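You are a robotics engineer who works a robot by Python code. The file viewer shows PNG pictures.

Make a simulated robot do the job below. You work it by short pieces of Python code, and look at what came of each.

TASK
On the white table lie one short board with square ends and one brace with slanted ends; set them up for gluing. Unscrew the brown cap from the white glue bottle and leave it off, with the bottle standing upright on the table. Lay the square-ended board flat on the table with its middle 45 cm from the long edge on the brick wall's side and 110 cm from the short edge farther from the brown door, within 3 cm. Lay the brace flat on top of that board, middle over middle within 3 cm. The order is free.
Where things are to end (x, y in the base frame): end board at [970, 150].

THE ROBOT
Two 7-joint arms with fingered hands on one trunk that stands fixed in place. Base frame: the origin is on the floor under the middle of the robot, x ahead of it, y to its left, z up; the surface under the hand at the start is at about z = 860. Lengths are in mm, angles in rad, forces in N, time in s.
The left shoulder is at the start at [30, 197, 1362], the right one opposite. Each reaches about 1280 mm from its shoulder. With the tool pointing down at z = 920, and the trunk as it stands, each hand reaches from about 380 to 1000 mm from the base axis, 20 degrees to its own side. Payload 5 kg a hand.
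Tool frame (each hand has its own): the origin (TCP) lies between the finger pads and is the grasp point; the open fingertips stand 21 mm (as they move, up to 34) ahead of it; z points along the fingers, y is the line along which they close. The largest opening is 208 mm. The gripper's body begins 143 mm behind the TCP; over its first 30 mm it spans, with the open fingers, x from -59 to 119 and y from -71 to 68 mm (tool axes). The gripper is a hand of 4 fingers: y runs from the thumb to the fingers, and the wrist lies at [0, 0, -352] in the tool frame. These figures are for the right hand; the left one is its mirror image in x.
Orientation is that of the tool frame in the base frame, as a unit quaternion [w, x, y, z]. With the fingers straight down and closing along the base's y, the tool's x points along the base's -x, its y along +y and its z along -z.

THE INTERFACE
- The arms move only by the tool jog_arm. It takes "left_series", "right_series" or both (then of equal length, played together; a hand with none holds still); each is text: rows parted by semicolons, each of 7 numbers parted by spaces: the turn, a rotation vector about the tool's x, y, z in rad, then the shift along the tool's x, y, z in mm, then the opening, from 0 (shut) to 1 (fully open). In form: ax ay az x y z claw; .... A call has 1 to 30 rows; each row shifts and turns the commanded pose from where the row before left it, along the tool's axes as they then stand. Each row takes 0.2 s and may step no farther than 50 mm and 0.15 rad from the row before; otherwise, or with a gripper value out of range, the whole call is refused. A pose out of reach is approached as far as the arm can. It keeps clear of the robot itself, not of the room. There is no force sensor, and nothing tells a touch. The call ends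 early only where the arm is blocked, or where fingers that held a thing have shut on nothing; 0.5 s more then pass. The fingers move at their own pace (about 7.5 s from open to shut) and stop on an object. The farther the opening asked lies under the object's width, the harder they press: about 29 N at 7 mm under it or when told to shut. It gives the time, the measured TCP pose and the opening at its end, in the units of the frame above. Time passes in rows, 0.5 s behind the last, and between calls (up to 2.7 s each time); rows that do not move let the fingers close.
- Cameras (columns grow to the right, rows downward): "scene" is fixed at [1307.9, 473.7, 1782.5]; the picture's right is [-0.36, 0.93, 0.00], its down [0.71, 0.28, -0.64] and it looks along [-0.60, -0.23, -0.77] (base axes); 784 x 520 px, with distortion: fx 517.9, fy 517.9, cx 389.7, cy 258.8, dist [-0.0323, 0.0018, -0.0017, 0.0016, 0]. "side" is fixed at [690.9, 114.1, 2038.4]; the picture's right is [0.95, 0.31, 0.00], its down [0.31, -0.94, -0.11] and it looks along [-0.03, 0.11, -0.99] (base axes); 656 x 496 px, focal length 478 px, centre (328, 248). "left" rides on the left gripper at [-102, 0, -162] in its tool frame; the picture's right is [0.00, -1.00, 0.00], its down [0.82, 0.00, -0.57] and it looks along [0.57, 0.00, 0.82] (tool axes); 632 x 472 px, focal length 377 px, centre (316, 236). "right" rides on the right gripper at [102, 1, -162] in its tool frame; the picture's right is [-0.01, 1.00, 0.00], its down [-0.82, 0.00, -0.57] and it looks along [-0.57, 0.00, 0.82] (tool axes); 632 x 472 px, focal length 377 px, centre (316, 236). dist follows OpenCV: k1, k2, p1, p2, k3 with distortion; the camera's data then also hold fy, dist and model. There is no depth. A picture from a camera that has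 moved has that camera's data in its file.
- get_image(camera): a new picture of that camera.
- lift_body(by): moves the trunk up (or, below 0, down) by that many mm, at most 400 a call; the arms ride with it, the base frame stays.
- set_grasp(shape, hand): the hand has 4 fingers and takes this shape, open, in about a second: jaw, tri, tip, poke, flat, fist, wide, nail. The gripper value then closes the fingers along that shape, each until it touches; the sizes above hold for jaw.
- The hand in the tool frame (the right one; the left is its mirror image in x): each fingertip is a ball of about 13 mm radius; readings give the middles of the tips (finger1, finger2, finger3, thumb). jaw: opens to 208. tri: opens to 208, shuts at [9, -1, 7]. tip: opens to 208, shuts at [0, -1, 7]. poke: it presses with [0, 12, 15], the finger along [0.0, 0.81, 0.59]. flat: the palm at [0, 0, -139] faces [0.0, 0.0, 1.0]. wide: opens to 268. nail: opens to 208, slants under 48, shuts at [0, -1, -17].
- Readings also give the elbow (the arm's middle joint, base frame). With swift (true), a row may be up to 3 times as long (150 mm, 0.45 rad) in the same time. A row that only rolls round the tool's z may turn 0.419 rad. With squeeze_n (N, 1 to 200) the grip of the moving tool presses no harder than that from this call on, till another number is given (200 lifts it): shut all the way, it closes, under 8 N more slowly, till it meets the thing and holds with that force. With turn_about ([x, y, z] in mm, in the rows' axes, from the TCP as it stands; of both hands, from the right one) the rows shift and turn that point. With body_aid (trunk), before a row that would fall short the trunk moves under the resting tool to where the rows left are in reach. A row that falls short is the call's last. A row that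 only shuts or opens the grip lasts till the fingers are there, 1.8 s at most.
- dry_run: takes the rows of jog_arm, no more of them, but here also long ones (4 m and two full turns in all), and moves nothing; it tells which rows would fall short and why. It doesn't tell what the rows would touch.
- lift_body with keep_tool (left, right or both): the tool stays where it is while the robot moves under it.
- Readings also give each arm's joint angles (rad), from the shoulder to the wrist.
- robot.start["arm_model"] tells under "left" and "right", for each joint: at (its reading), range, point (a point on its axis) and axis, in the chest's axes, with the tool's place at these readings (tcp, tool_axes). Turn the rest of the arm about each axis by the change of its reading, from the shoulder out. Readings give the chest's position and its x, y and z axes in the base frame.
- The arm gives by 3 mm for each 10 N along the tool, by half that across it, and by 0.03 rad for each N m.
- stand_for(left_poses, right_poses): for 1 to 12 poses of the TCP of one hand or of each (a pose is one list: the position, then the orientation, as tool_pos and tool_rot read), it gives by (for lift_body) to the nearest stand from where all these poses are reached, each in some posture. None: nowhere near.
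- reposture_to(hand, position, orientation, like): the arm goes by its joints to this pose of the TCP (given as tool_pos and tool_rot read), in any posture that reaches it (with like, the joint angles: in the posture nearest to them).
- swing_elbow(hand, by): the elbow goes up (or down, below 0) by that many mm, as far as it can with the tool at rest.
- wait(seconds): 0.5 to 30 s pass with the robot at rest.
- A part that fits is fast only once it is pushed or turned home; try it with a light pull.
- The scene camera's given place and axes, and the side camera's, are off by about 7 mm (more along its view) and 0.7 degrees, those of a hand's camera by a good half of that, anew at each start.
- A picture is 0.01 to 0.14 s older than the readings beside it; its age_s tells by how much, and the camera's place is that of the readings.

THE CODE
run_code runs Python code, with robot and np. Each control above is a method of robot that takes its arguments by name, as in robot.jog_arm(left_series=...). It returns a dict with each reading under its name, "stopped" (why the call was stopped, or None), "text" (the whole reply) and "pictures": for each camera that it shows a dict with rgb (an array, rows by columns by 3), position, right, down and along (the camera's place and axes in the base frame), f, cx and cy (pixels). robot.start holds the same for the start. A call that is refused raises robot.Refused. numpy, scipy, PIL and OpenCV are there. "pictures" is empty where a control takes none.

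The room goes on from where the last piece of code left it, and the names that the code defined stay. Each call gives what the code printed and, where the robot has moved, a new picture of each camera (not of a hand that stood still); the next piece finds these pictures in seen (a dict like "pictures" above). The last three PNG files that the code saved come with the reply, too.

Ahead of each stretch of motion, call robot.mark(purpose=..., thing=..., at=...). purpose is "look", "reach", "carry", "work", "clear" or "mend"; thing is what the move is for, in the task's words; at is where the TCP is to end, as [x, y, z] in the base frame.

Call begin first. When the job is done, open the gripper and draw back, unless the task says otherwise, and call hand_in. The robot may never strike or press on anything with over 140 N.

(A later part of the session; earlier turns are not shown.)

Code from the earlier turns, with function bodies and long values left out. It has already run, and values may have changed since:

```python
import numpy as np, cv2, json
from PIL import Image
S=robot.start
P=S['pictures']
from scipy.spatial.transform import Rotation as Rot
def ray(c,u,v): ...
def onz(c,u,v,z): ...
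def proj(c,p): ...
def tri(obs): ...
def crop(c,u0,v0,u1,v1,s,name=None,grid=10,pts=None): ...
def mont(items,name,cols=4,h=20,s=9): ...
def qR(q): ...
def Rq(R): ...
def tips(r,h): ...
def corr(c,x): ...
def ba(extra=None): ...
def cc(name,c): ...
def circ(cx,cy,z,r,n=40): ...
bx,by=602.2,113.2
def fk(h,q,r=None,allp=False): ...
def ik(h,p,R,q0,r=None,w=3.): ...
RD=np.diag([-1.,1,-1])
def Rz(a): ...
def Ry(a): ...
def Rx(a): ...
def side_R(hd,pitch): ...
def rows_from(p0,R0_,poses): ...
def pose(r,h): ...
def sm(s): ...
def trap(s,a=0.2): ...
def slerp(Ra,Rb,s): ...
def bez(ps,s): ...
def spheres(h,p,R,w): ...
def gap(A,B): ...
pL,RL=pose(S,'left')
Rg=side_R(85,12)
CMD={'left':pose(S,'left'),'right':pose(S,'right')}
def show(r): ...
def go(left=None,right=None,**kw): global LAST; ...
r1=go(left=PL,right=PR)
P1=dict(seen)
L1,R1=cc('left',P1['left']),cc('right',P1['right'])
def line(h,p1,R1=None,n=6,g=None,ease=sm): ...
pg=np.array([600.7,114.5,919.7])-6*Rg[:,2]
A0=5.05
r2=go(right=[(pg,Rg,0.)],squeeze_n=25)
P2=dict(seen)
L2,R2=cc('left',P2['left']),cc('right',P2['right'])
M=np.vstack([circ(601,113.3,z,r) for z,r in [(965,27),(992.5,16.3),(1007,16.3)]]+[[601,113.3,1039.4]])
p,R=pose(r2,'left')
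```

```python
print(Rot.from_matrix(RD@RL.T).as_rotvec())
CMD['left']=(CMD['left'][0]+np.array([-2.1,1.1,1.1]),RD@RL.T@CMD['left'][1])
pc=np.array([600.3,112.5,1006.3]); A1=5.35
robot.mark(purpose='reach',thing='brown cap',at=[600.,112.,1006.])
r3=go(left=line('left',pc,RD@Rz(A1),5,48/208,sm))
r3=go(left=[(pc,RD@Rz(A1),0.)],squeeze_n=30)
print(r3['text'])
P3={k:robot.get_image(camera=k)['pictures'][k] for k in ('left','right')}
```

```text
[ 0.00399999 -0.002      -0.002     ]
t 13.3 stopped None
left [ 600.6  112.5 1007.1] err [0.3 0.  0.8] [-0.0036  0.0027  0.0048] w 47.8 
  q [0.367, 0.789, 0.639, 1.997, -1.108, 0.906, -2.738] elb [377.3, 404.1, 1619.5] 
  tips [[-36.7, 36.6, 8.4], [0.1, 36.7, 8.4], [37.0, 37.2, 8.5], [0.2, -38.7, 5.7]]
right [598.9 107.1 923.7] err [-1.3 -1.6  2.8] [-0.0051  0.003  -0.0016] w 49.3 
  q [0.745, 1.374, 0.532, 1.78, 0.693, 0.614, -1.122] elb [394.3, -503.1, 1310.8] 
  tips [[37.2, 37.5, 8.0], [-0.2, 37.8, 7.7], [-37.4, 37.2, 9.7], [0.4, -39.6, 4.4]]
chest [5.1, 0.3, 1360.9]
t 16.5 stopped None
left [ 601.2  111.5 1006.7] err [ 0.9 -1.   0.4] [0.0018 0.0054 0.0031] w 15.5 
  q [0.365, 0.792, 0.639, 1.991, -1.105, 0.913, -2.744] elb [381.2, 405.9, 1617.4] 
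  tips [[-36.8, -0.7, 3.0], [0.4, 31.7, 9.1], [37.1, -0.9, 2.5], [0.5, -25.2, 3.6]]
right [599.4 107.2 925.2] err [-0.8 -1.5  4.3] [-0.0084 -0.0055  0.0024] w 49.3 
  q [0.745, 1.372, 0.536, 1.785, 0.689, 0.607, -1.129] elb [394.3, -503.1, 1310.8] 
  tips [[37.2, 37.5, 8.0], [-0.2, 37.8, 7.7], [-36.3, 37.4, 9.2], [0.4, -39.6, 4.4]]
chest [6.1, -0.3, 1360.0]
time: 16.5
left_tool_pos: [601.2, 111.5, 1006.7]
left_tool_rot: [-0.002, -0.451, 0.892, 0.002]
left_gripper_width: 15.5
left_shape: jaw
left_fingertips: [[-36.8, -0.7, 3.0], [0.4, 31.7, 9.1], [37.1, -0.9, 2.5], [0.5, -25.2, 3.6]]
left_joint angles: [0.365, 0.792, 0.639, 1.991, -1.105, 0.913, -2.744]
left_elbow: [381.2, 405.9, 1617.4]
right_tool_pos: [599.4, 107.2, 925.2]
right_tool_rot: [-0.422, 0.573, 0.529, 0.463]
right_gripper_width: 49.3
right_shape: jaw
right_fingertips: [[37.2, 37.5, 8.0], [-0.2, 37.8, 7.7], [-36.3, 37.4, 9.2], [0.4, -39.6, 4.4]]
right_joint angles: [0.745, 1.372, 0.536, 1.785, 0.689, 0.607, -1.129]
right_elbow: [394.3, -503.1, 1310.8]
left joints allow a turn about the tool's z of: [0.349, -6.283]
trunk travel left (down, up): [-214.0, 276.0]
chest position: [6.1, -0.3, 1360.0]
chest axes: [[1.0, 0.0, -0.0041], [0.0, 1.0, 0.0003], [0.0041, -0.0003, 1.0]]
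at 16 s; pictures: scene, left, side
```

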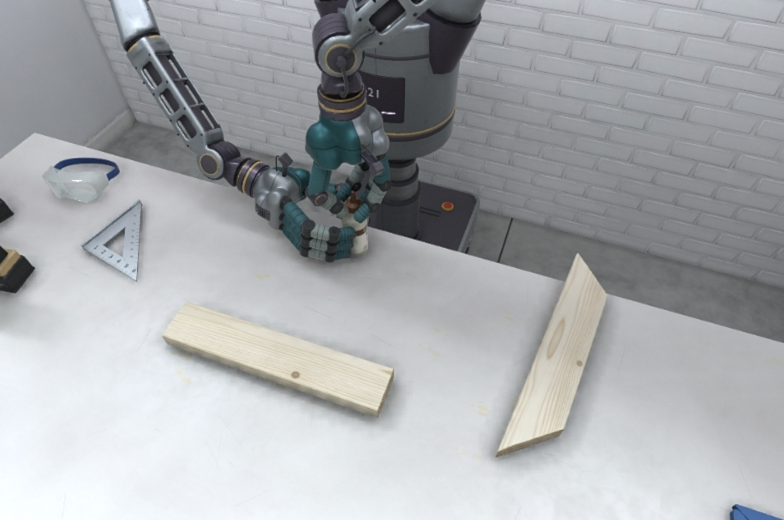

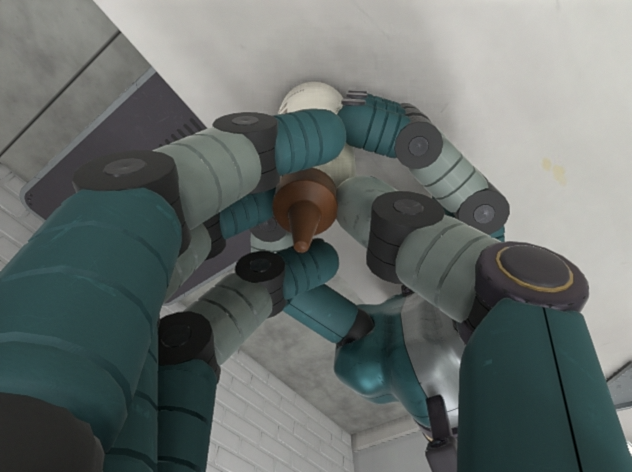

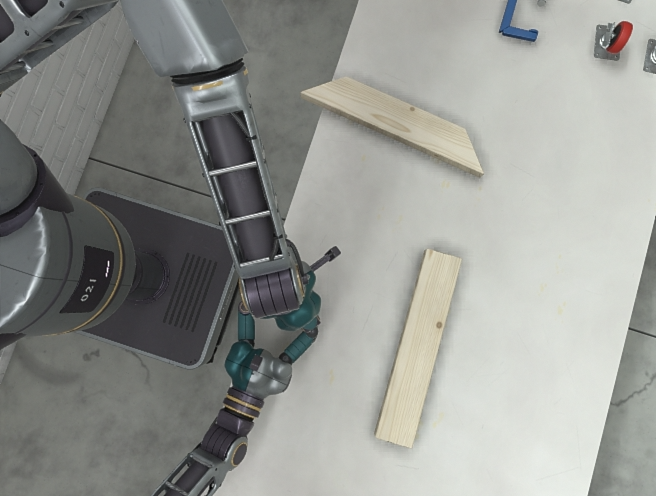

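```python
L3,R3=cc('left',P3['left']),cc('right',P3['right'])
M=np.vstack([circ(598.3,113.3,z,r) for z,r in [(861,25),(965,27),(991.5,16.1),(1006,16.1)]])
a=crop(P3['right'],170,0,470,340,3,'a.png',pts=proj(R3,M),grid=20)
p,R=pose(r3,'left'); c=p+R@[0,4.3,0];print(c)
M=np.vstack([circ(c[0],c[1],z,r) for z,r in [(992.5,16.1),(1007,16.1)]]+[[c[0],c[1],1039.4]])
b=crop(P3['left'],250,140,380,270,7,'c.png',pts=proj(L3,M))
```

```text
[ 597.7371131   114.04909391 1006.72312103]
at 16 s; pictures: a.png, c.png
```

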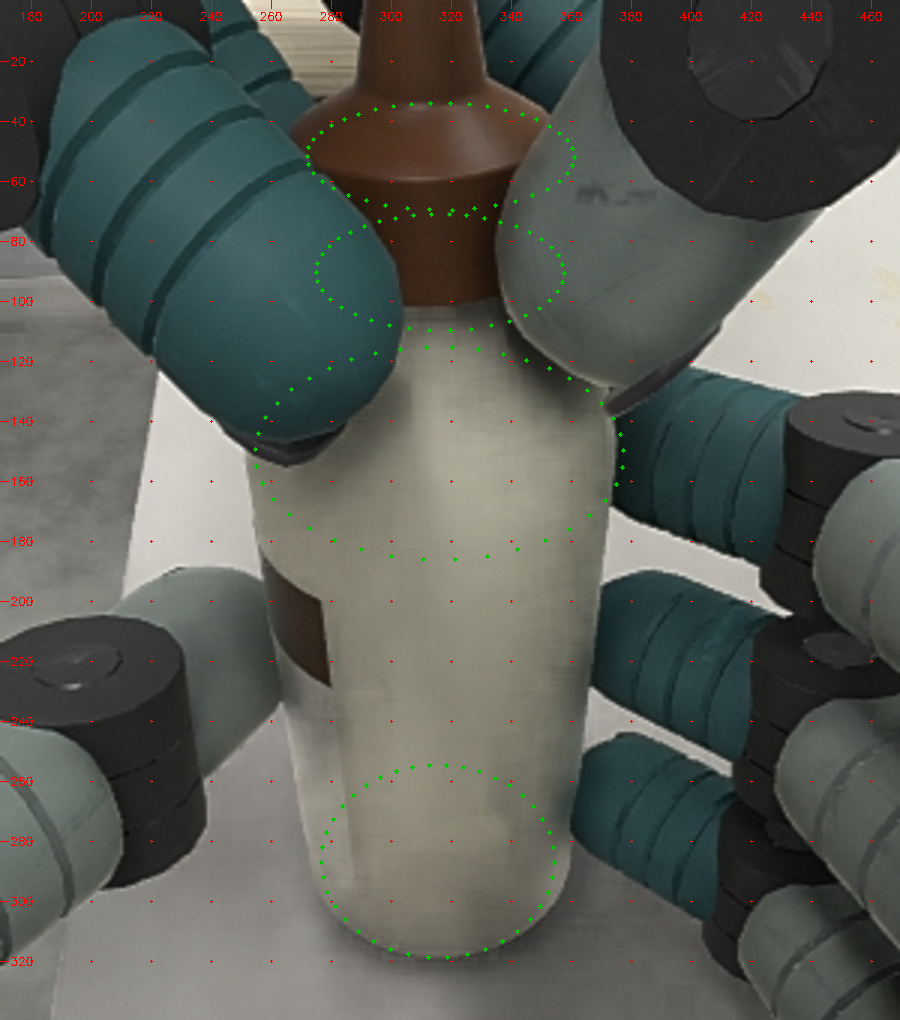

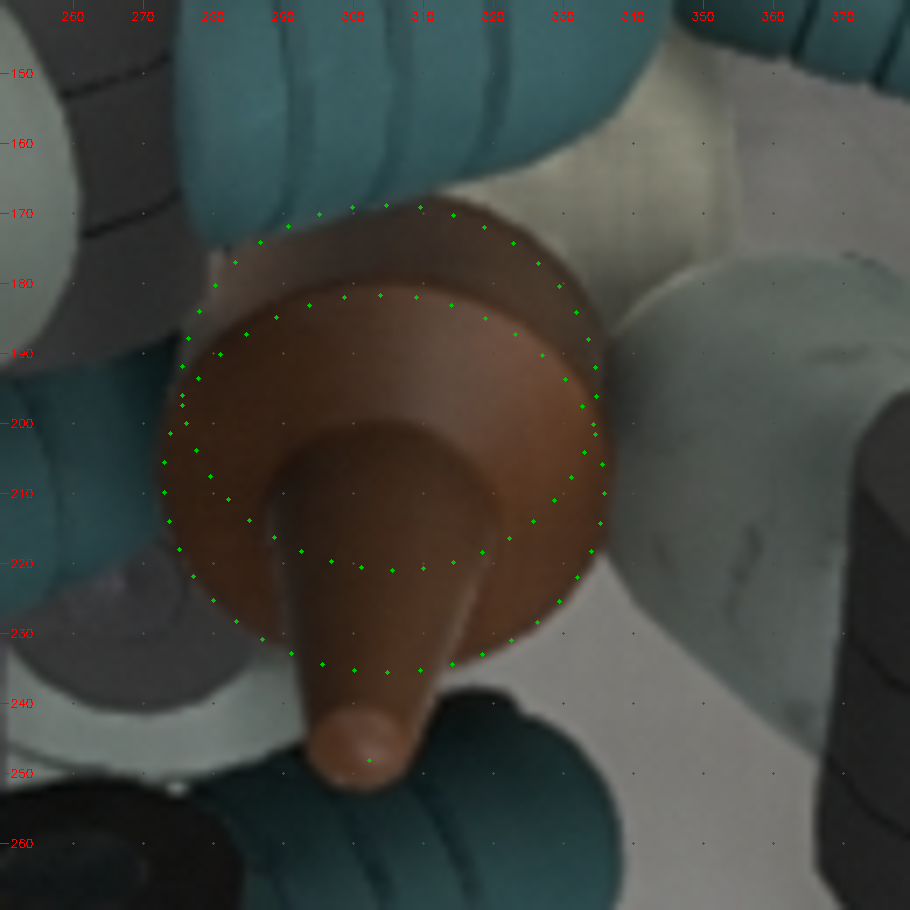

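```python
off=np.array([-0.2,4.3,0]); axis=np.array([600.2,112.6,1006.3])
def turn_rows(a0,steps,blend=0):
    out=[];a=a0
    for i,s in enumerate(steps):
        a-=s; R=RD@Rz(a); k=min(1,(i+1)/blend) if blend else 1
        out.append((axis+[0,0,(A1-a)/(2*np.pi)*3.0]-R@off*k,R,0.))
    return out,a
rows,Acur=turn_rows(A1,[.05,.1]+[.148]*10,3)
robot.mark(purpose='work',thing='brown cap',at=[600.,112.,1009.])
r4=go(left=rows)
P4={k:robot.get_image(camera=k)['pictures'][k] for k in ('left','right')}
Image.fromarray(np.concatenate([crop(P3['right'],190,0,450,340,3,grid=20),crop(P4['right'],190,0,450,340,3,grid=20)],1)).save('a.png')
```

```text
t 19.4 stopped None
left [ 606.2  114.5 1006.6] err [ 3.5 -1.6 -0.5] [-0.0075 -0.004   0.0089] w 11.1 
  q [0.155, 0.709, 0.356, 1.99, -0.918, 0.745, -1.243] elb [369.0, 347.4, 1665.9] 
  tips [[-37.5, -5.4, 1.6], [0.2, 31.6, 9.5], [36.7, -4.1, 2.8], [0.6, -19.5, 3.7]]
right [596.7 107.3 923.9] err [-3.5 -1.4  3. ] [ 0.0017 -0.0073  0.0086] w 48.7 
  q [0.749, 1.375, 0.534, 1.782, 0.688, 0.616, -1.133] elb [392.9, -505.4, 1308.4] 
  tips [[37.1, 35.2, 7.7], [0.1, 36.6, 8.0], [-36.8, 37.2, 8.0], [0.2, -41.4, 5.8]]
chest [6.0, -0.5, 1359.9]
at 19 s; pictures: scene, left, side, a.png
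```

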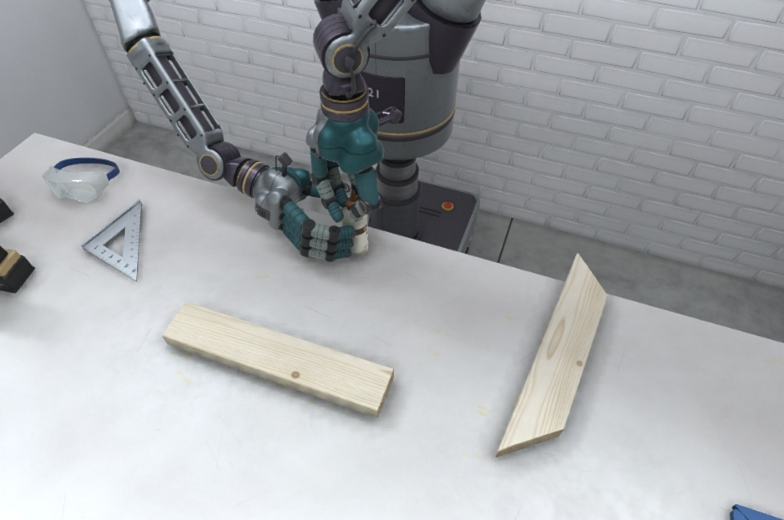

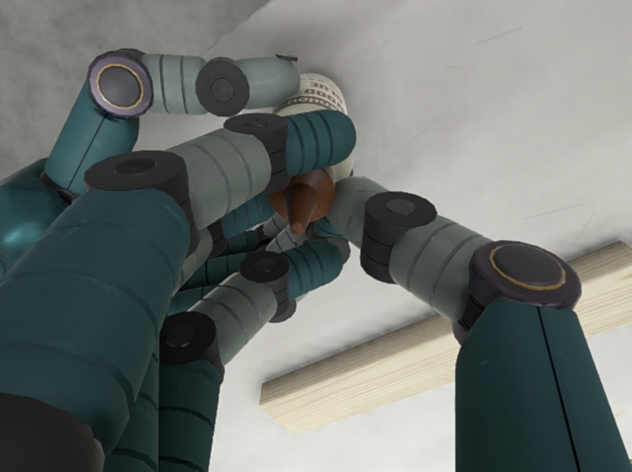

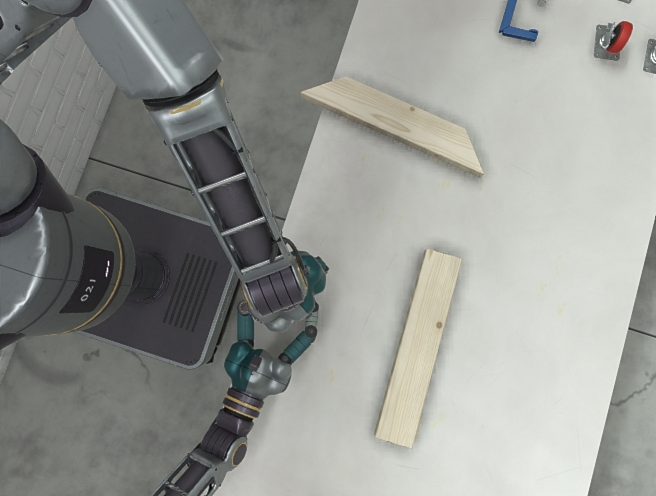

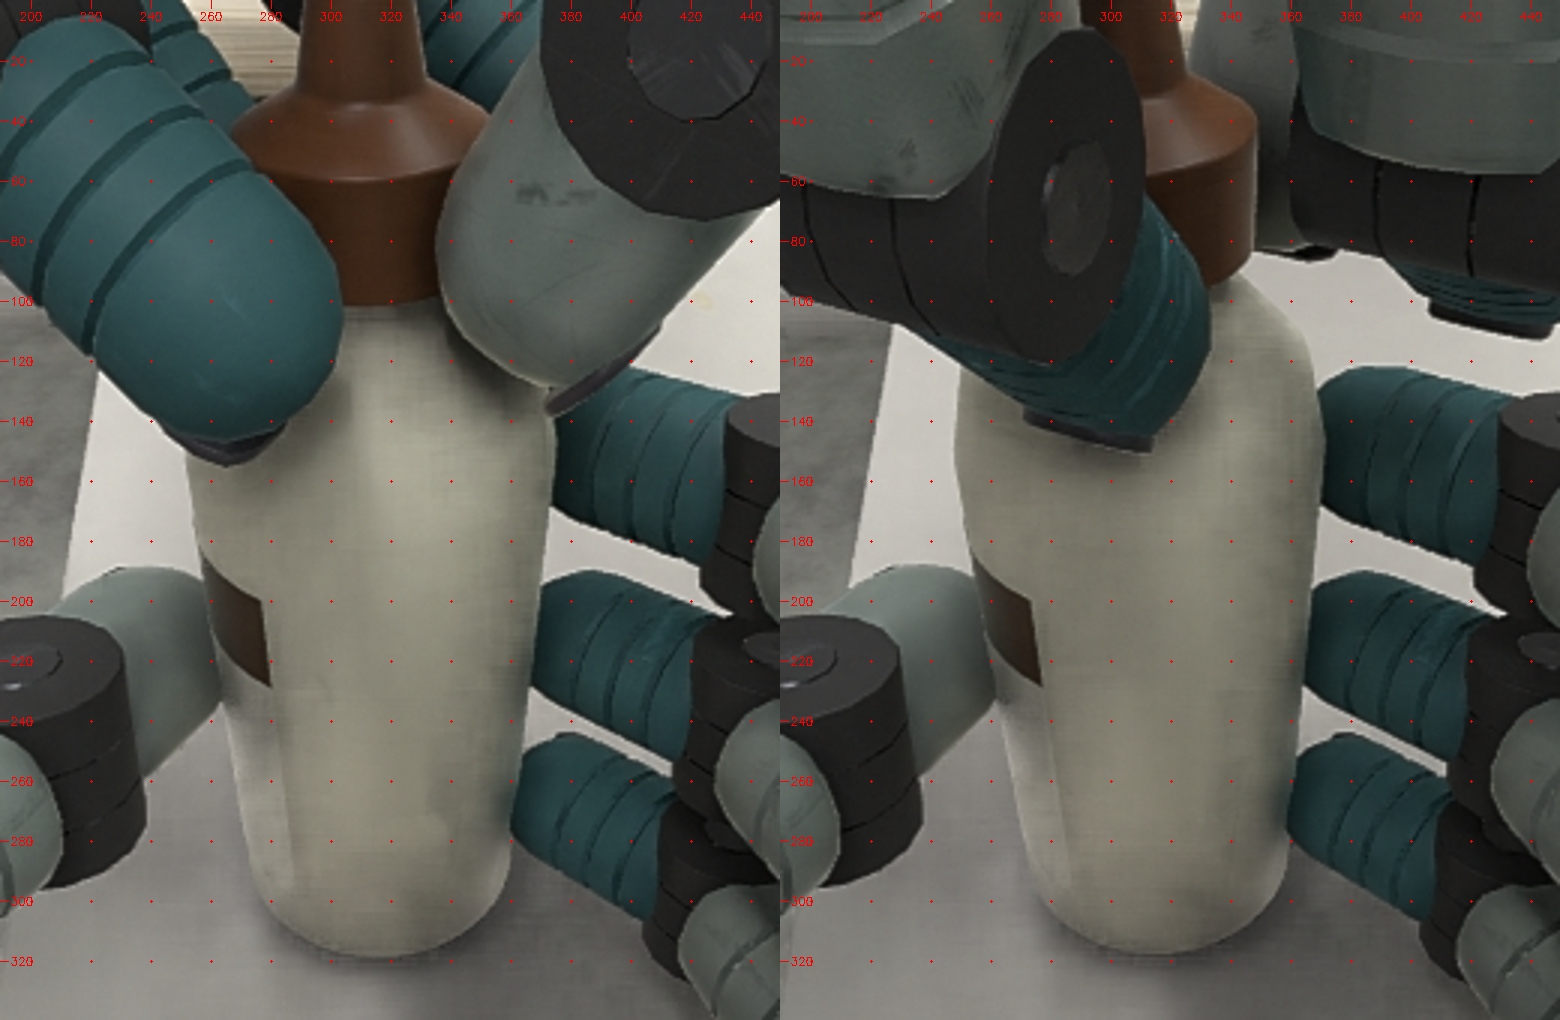

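```python
L4,R4=cc('left',P4['left']),cc('right',P4['right'])
p,R=pose(r4,'left')
def capM(c,dz=0): return np.vstack([circ(c[0],c[1],z+dz,r) for z,r in [(992.5,16.1),(1007,16.1),(1013.5,7.7)]]+[[c[0],c[1],1039.4+dz]])
c=p+R@[-7,6.5,0];print(c)
b=crop(P4['left'],220,100,400,280,5,'c.png',pts=np.vstack([proj(L4,capM(c,1)),proj(L4,tips(r4,'left'))]))
Image.fromarray(np.concatenate([crop(P3['right'],290,0,390,130,7,grid=10),crop(P4['right'],290,0,390,130,7,grid=10)],1)).save('a.png')
Image.fromarray(P4['right']['rgb']).save('b.png')
```

```text
[ 596.79997262  112.8003446  1006.57437384]
at 19 s; pictures: c.png, a.png, b.png
```

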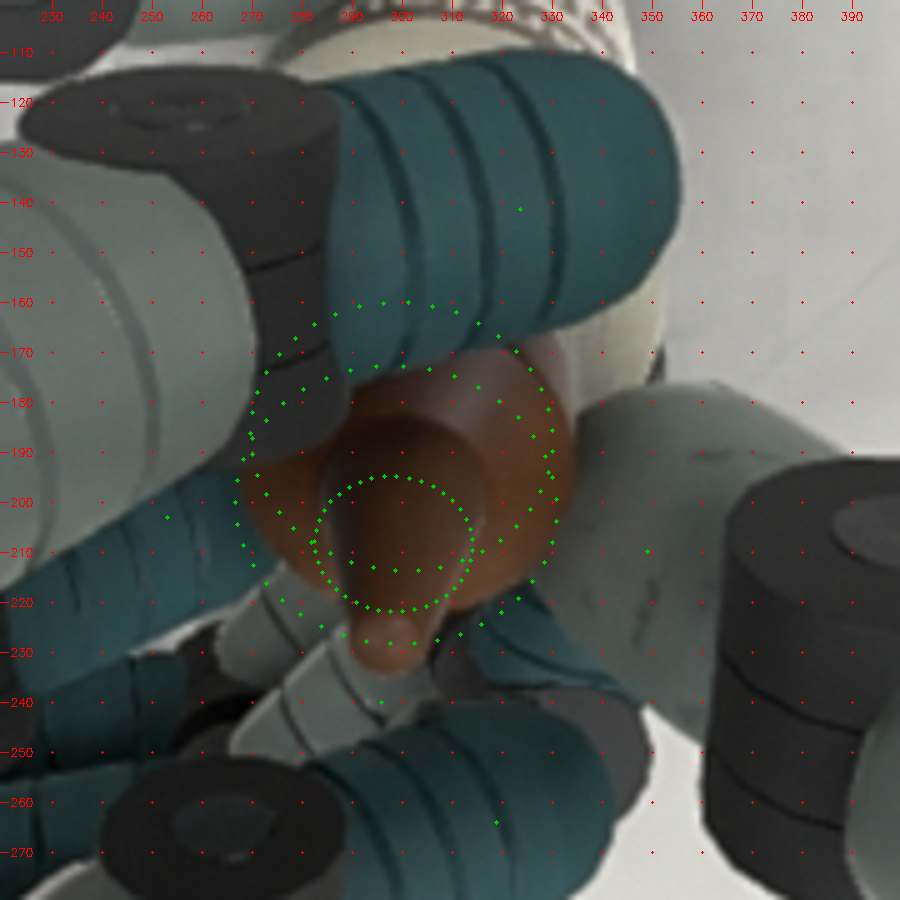

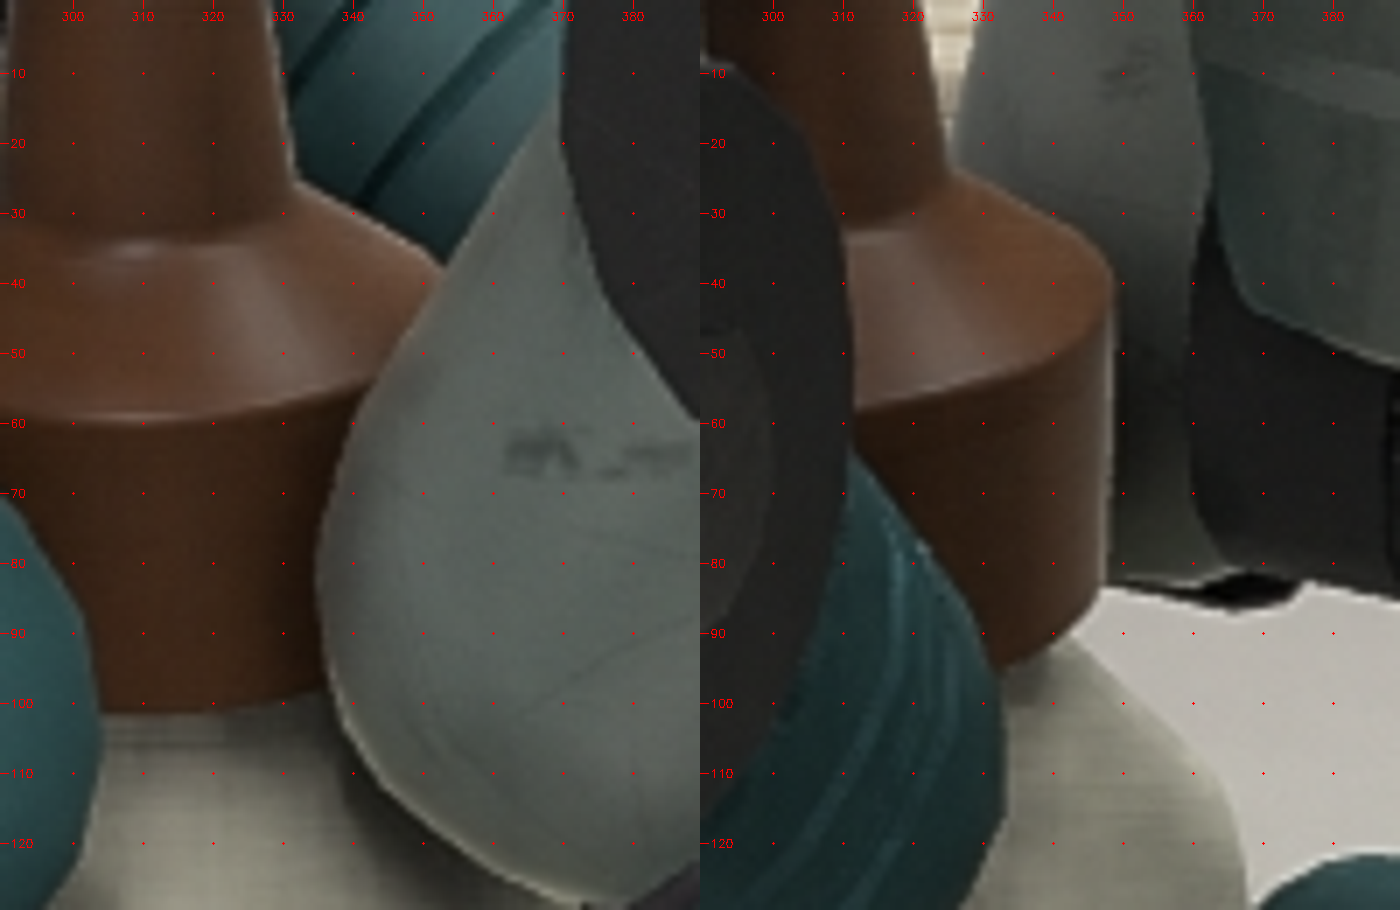

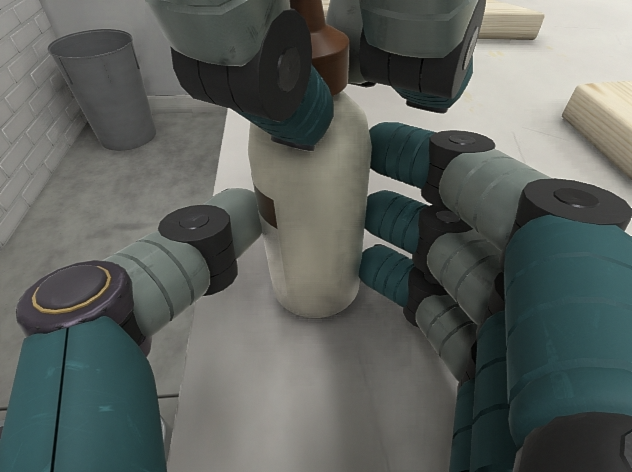

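```python
def turn_rows2(a0,steps,o0,o1,blend):
    out=[];a=a0
    for i,s in enumerate(steps):
        a-=s; R=RD@Rz(a); k=sm(min(1,(i+1)/blend))
        out.append((axis+[0,0,(A1-a)/(2*np.pi)*3.0]-R@(o0+(o1-o0)*k),R,0.))
    return out,a
off2=np.array([-11.,5.4,0])
rows,Acur=turn_rows2(Acur,[.06,.12]+[.148]*13,off,off2,4)
r5=go(left=rows)
P5={k:robot.get_image(camera=k)['pictures'][k] for k in ('left','right')}
Image.fromarray(np.concatenate([crop(P2['right'],230,0,400,240,4,grid=20),crop(P5['right'],230,0,400,240,4,grid=20)],1)).save('a.png')
p,R=pose(r5,'left');c=p+R@off2;print(c,A1-Acur)
b=crop(P5['left'],220,100,400,280,5,'c.png',pts=proj(cc('left',P5['left']),capM(c,2)))
print([l for l in r5['text'].split('\n') if 'allow' in l])
```

```text
t 23.1 stopped None
left [ 594.4  125.  1006.9] err [-0.9  1.2 -1.2] [0.     0.     0.0056] w 10.2 
  q [-0.216, 0.661, -0.115, 2.016, -0.531, 0.574, 0.55] elb [351.5, 258.9, 1712.6] 
  tips [[-36.4, -5.8, 0.6], [0.2, 31.6, 9.5], [36.7, -4.1, 2.8], [0.2, -20.7, 3.7]]
right [599.6 107.  924.2] err [-0.6 -1.7  3.3] [0.0001 0.006  0.0011] w 49.0 
  q [0.745, 1.372, 0.532, 1.78, 0.693, 0.618, -1.119] elb [395.0, -504.2, 1311.3] 
  tips [[37.0, 37.0, 8.2], [0.1, 36.6, 8.0], [-36.8, 37.2, 8.0], [-0.8, -39.9, 6.1]]
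chest [5.4, -0.9, 1359.6]
[ 599.36029397  113.79484566 1006.9       ] 3.733999999999998
["left joints allow a turn about the tool's z of: [4.014, -3.84]"]
at 23 s; pictures: scene, right, left, side, a.png, c.png
```

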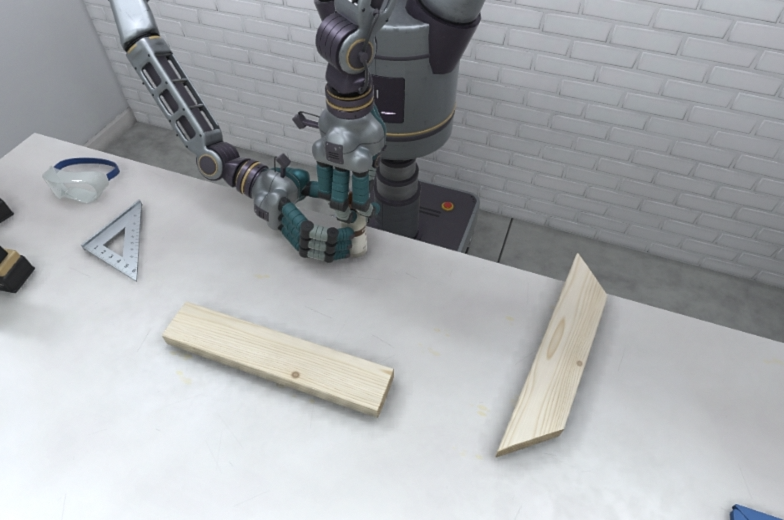

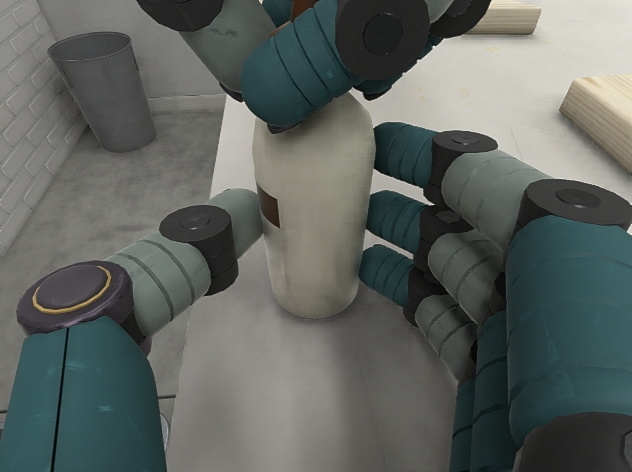

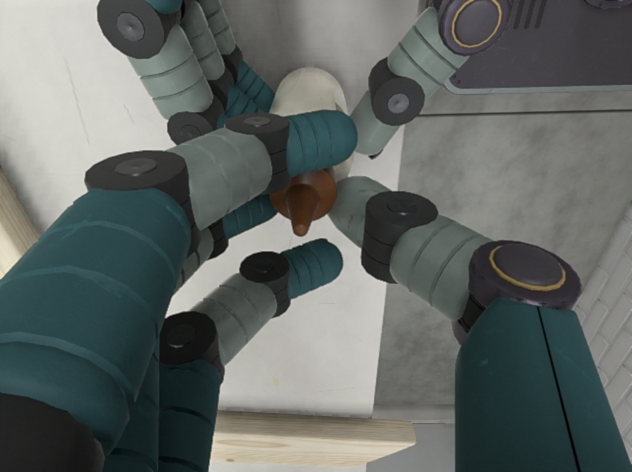

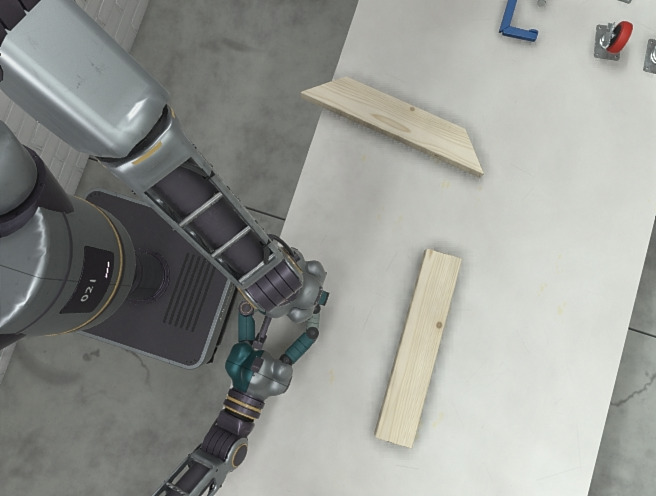

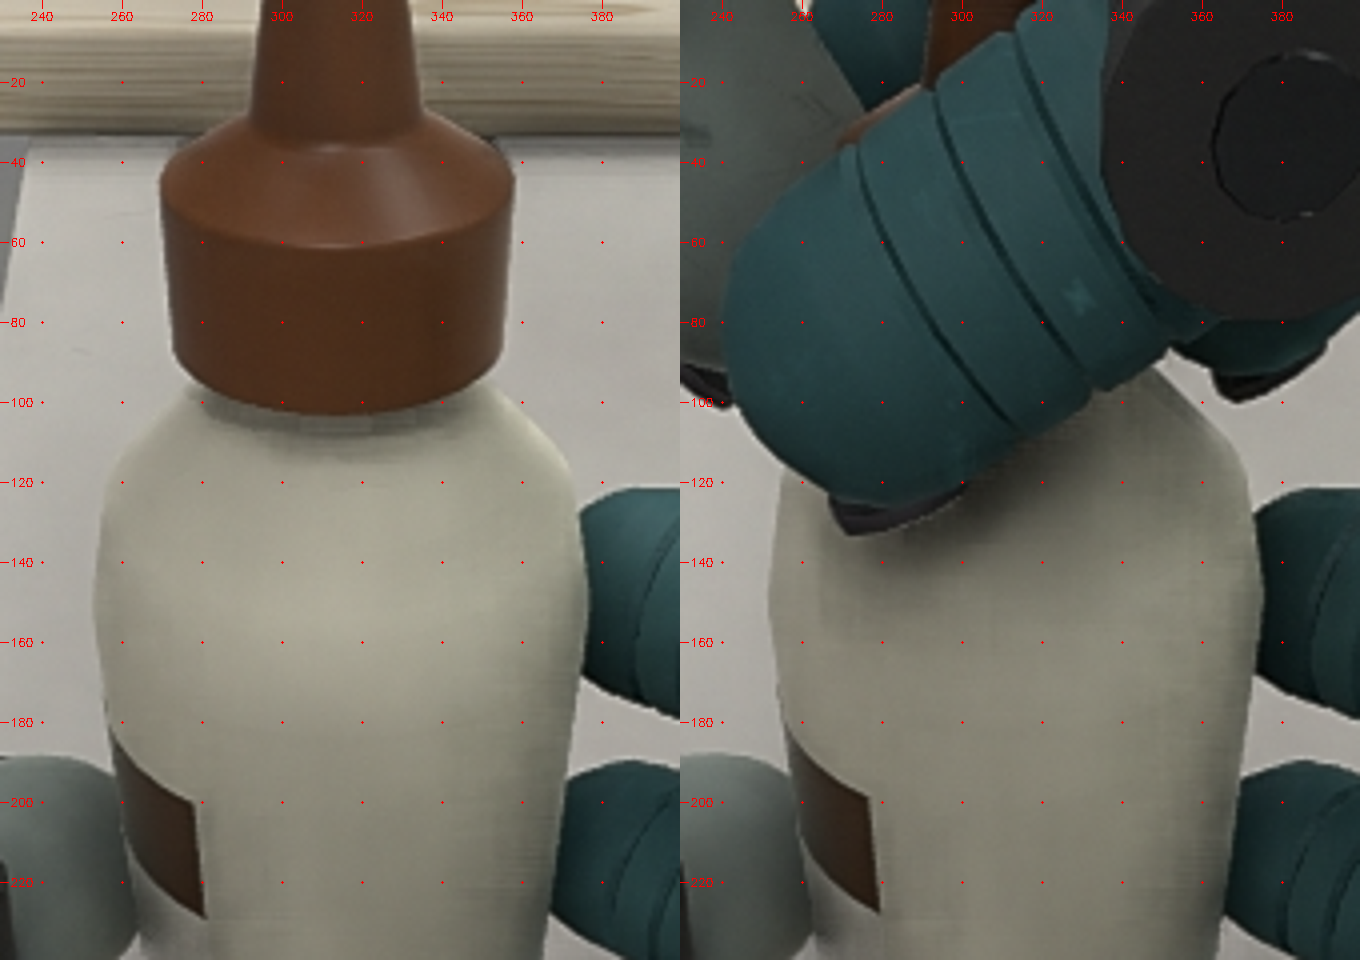

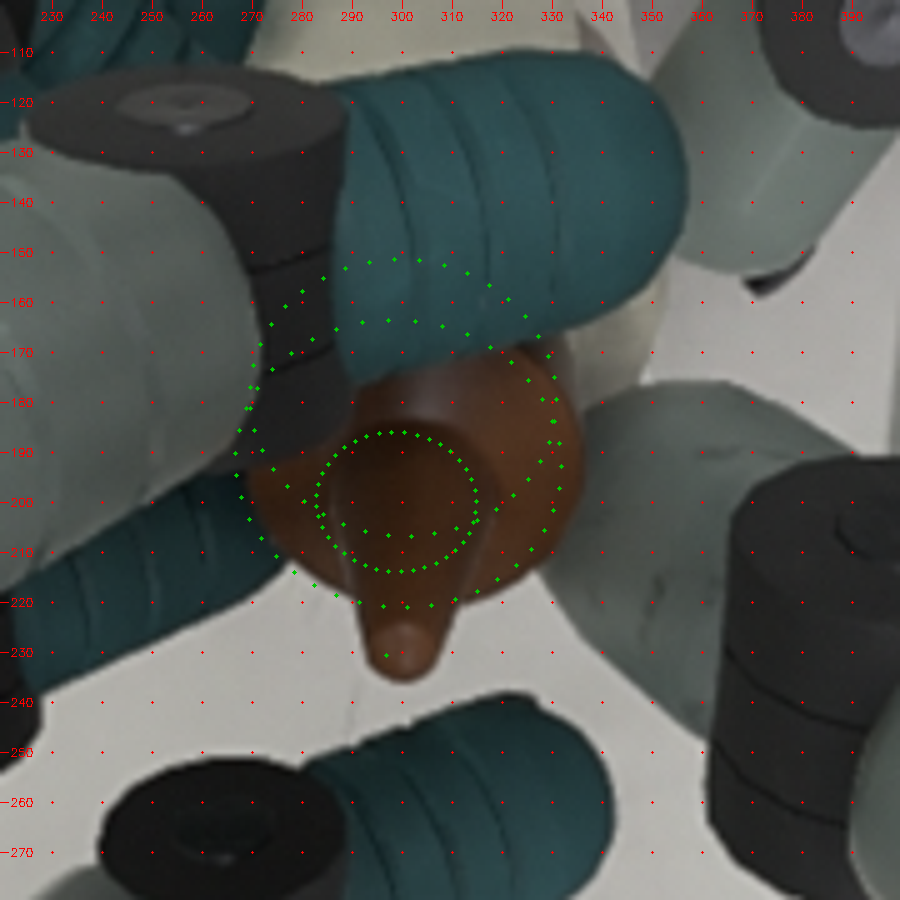

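```python
z0=CMD['left'][0][2]; a0=Acur; rows=[]; a=a0
off3=np.array([-11.,4.6,0])
steps=[.07,.13]+[.148]*16+[.1]
for i,s in enumerate(steps):
    a-=s; R=RD@Rz(a); k=min(1,(i+1)/4)
    pp=axis-R@(off2+(off3-off2)*k); pp[2]=z0+1.0*k+(a0-a)/(2*np.pi)*4.3
    rows.append((pp,R,0.))
rows+=[(pp+[0,0,2],R,0.),(pp+[0,0,4],R,0.)]
Acur=a
r6=go(left=rows)
P6={k:robot.get_image(camera=k)['pictures'][k] for k in ('left','right')}
Image.fromarray(np.concatenate([crop(P2['right'],230,0,400,240,4,grid=20),crop(P6['right'],230,0,400,240,4,grid=20)],1)).save('a.png')
print(A1-Acur,[l for l in r6['text'].split('\n') if 'allow' in l])
```

```text
t 28.3 stopped None
left [ 598.7  101.6 1015.6] err [-0.   0.8  0.7] [ 0.      0.     -0.0003] w 5.9 
  q [-0.737, 0.819, -0.733, 1.998, 0.319, 0.553, 2.513] elb [321.8, 86.9, 1723.4] 
  tips [[-37.0, -5.9, 2.8], [0.2, 30.2, 8.1], [36.6, -2.4, 4.7], [-0.3, -21.1, 5.9]]
right [599.6 105.6 924.9] err [-0.6 -3.1  4. ] [-0.0002 -0.0001 -0.0002] w 49.0 
  q [0.749, 1.374, 0.536, 1.782, 0.691, 0.614, -1.127] elb [391.5, -504.4, 1310.6] 
  tips [[37.0, 35.9, 8.2], [0.1, 36.6, 8.0], [-36.8, 37.2, 8.0], [-0.8, -39.9, 6.1]]
chest [5.4, -1.3, 1359.7]
6.401999999999998 ["left joints allow a turn about the tool's z of: [6.283, -1.222]"]
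at 28 s; pictures: scene, left, side, a.png
```

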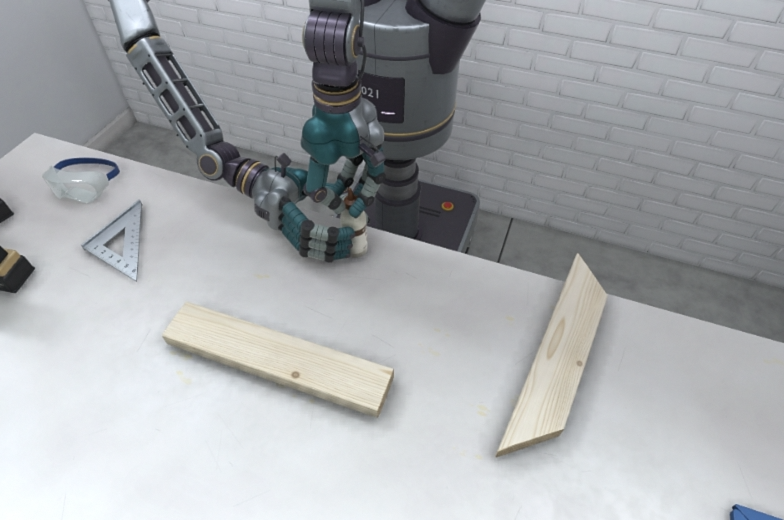

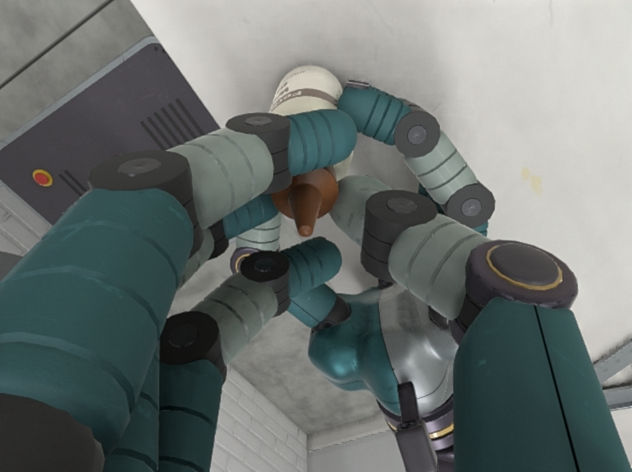

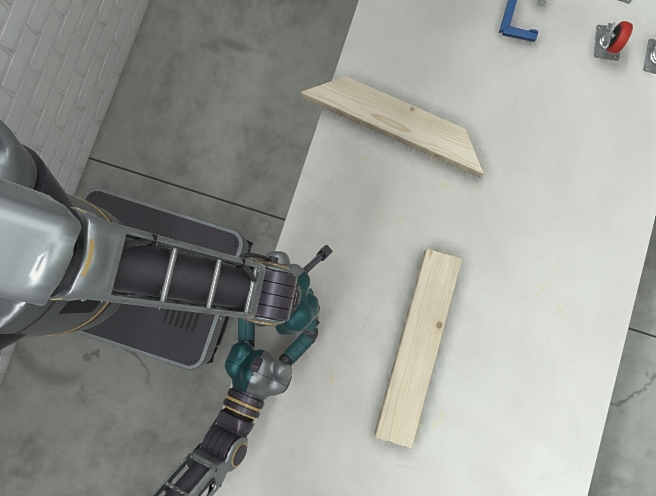

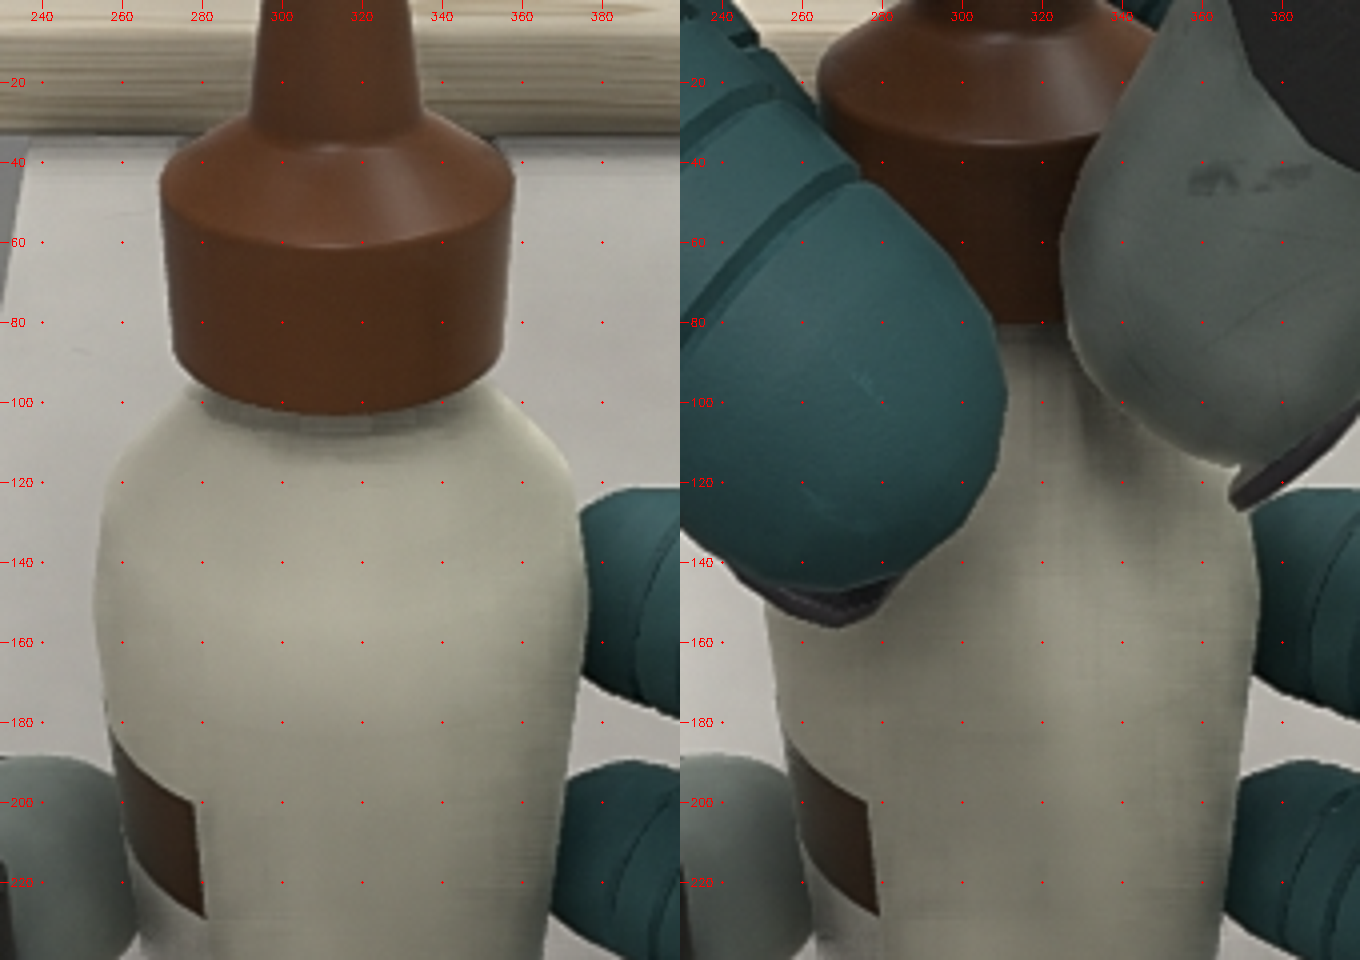

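```python
robot.mark(purpose='carry',thing='brown cap',at=[650.,270.,883.])
p,R=CMD['left']
r7=go(left=[(p+[0,0,d],R,0.) for d in (4,11,20,28)])
P7={k:robot.get_image(camera=k)['pictures'][k] for k in ('left','right')}
Image.fromarray(P7['right']['rgb']).save('a.png')
p,R=pose(r7,'left');c=p+R@off3
b=crop(P7['left'],220,100,400,280,5,'c.png',pts=proj(cc('left',P7['left']),capM(c,p[2]-1006)))
```

```text
t 29.5 stopped None
left [ 597.6  100.3 1043.6] err [-1.1 -0.5  0.7] [-0.0017 -0.001   0.0024] w 6.3 
  q [-0.778, 0.782, -0.771, 1.998, 0.302, 0.602, 2.529] elb [305.9, 90.6, 1739.2] 
  tips [[-37.0, -5.9, 2.8], [0.2, 30.2, 8.1], [36.6, -2.4, 4.7], [-0.3, -21.1, 5.9]]
right [599.7 105.5 924.7] err [-0.5 -3.2  3.8] [-0.0033 -0.0009  0.0008] w 48.9 
  q [0.747, 1.374, 0.534, 1.782, 0.691, 0.613, -1.126] elb [391.5, -504.4, 1310.6] 
  tips [[36.6, 37.4, 8.2], [0.1, 36.6, 8.0], [-36.8, 37.2, 8.0], [-0.8, -39.9, 6.1]]
chest [5.2, -1.2, 1359.7]
at 30 s; pictures: scene, left, side, a.png, c.png
```

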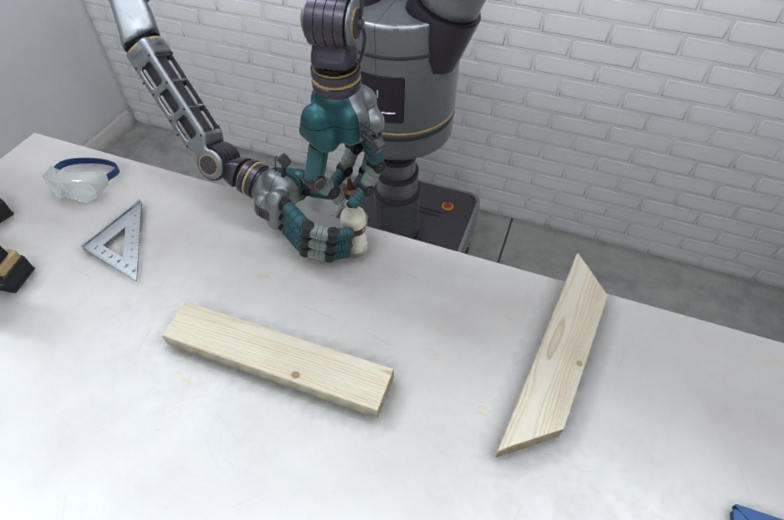

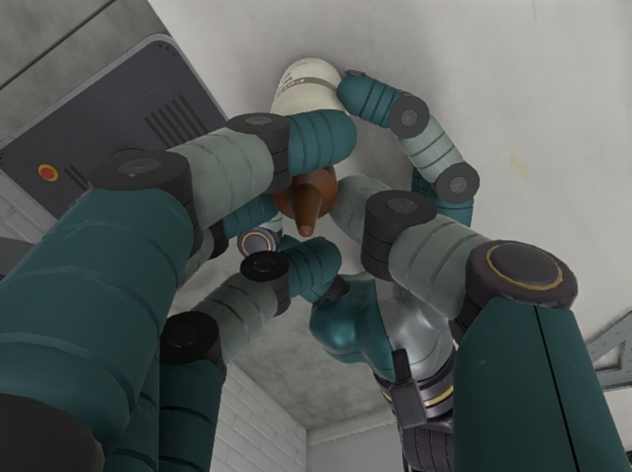

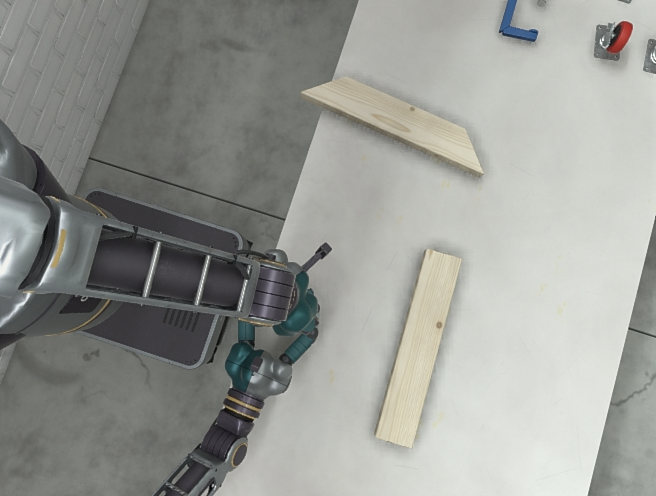

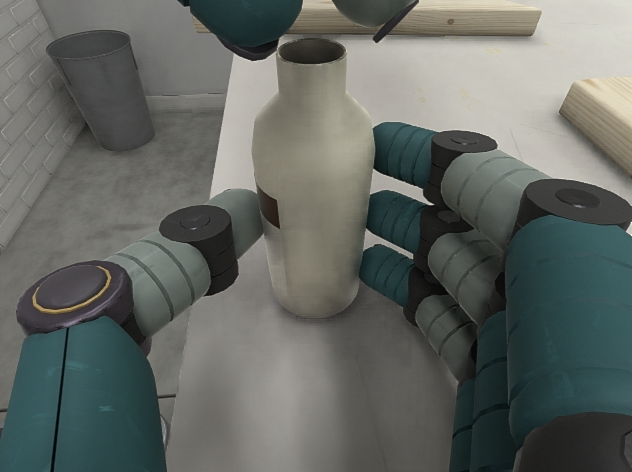

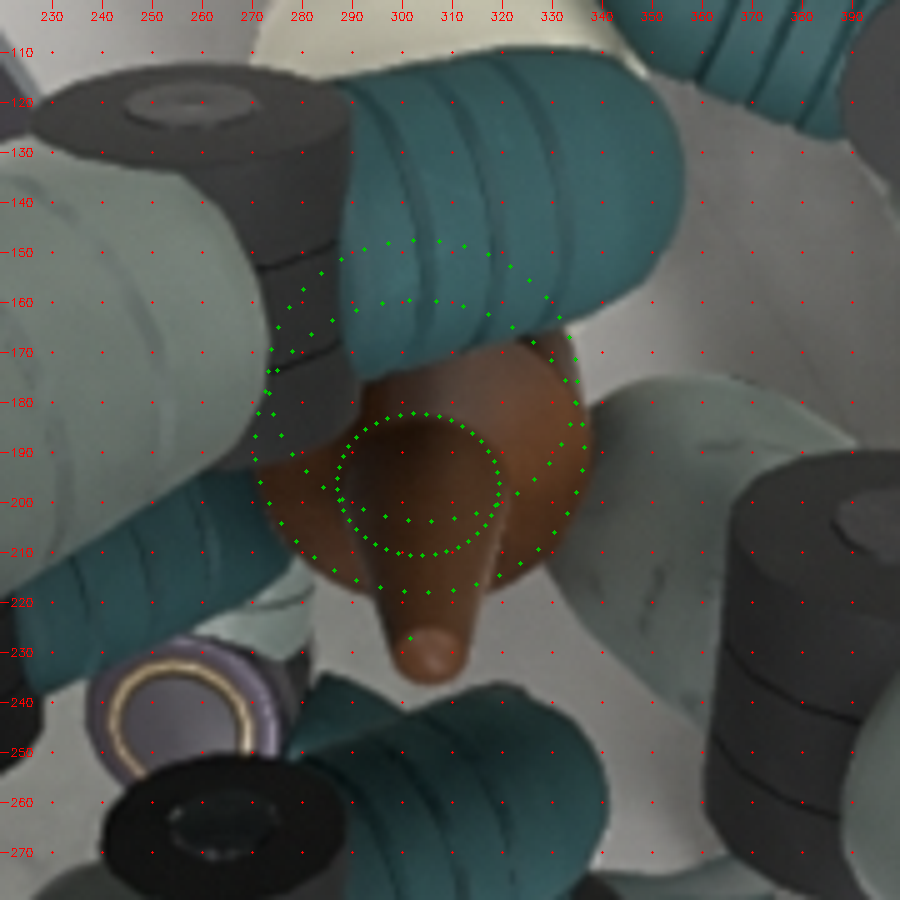

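```python
p,R=CMD['left']; pe=np.array([630,290,884.]); A2=0.7; n=16
rows=[];BOT=(np.array([[600,113,z] for z in (880,900,920,940,965,1000)]),np.array([28,28,28,28,28,15.]))
Asp=spheres('right',*CMD['right'],50)
for i in range(1,n+1):
    s=trap(i/n)
    rows.append((bez([p,p+[8,70,35],pe+[0,5,170],pe+[0,0,6]],s),RD@Rz(Acur+(A2-Acur)*s),0.))
    B=spheres('left',*rows[-1][:2],30); print(rows[-1][0].round(),round(gap(B,BOT)),round(gap(B,Asp)))
rows+=[(pe+[0,0,2.5],RD@Rz(A2),0.),(pe,RD@Rz(A2),0.)]
r8=go(left=rows); Acur=A2
P8={k:robot.get_image(camera=k)['pictures'][k] for k in ('left','right','scene')}
Image.fromarray(P8['right']['rgb']).save('a.png')
crop(P8['scene'],380,220,490,310,8,'b.png');
```

```text
[ 599.  103. 1044.] 7 39
[ 600.  111. 1048.] 11 42
[ 602.  126. 1052.] 13 46
[ 605.  145. 1056.] 17 53
[ 608.  165. 1057.] 24 60
[ 611.  185. 1055.] 35 62
[ 614.  205. 1050.] 47 65
[ 617.  224. 1041.] 60 69
[ 620.  241. 1029.] 70 74
[ 623.  257. 1013.] 71 81
[626. 270. 993.] 72 86
[628. 280. 968.] 74 85
[629. 287. 939.] 74 83
[630. 290. 913.] 77 84
[630. 290. 896.] 80 85
[630. 290. 890.] 81 84
t 33.9 stopped None
left [629.1 289.4 885.2] err [-0.9 -0.6  1.2] [0.     0.     0.0084] w 5.8 
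  q [-0.033, 0.843, -0.316, 1.878, -0.286, 0.394, 0.967] elb [413.8, 297.4, 1632.5] 
  tips [[-37.0, -5.9, 2.8], [-0.4, 31.0, 9.0], [37.3, -5.7, 2.7], [0.2, -20.4, 5.0]]
right [598.9 106.  925. ] err [-1.3 -2.7  4.1] [-0.0032  0.0013  0.0026] w 48.9 
  q [0.749, 1.374, 0.536, 1.782, 0.691, 0.613, -1.126] elb [391.5, -504.4, 1310.6] 
  tips [[36.6, 37.4, 8.2], [0.1, 36.6, 8.0], [-36.8, 37.2, 8.0], [-0.8, -39.9, 6.1]]
chest [6.2, -1.0, 1359.6]
at 34 s; pictures: scene, left, side, a.png, b.png
```

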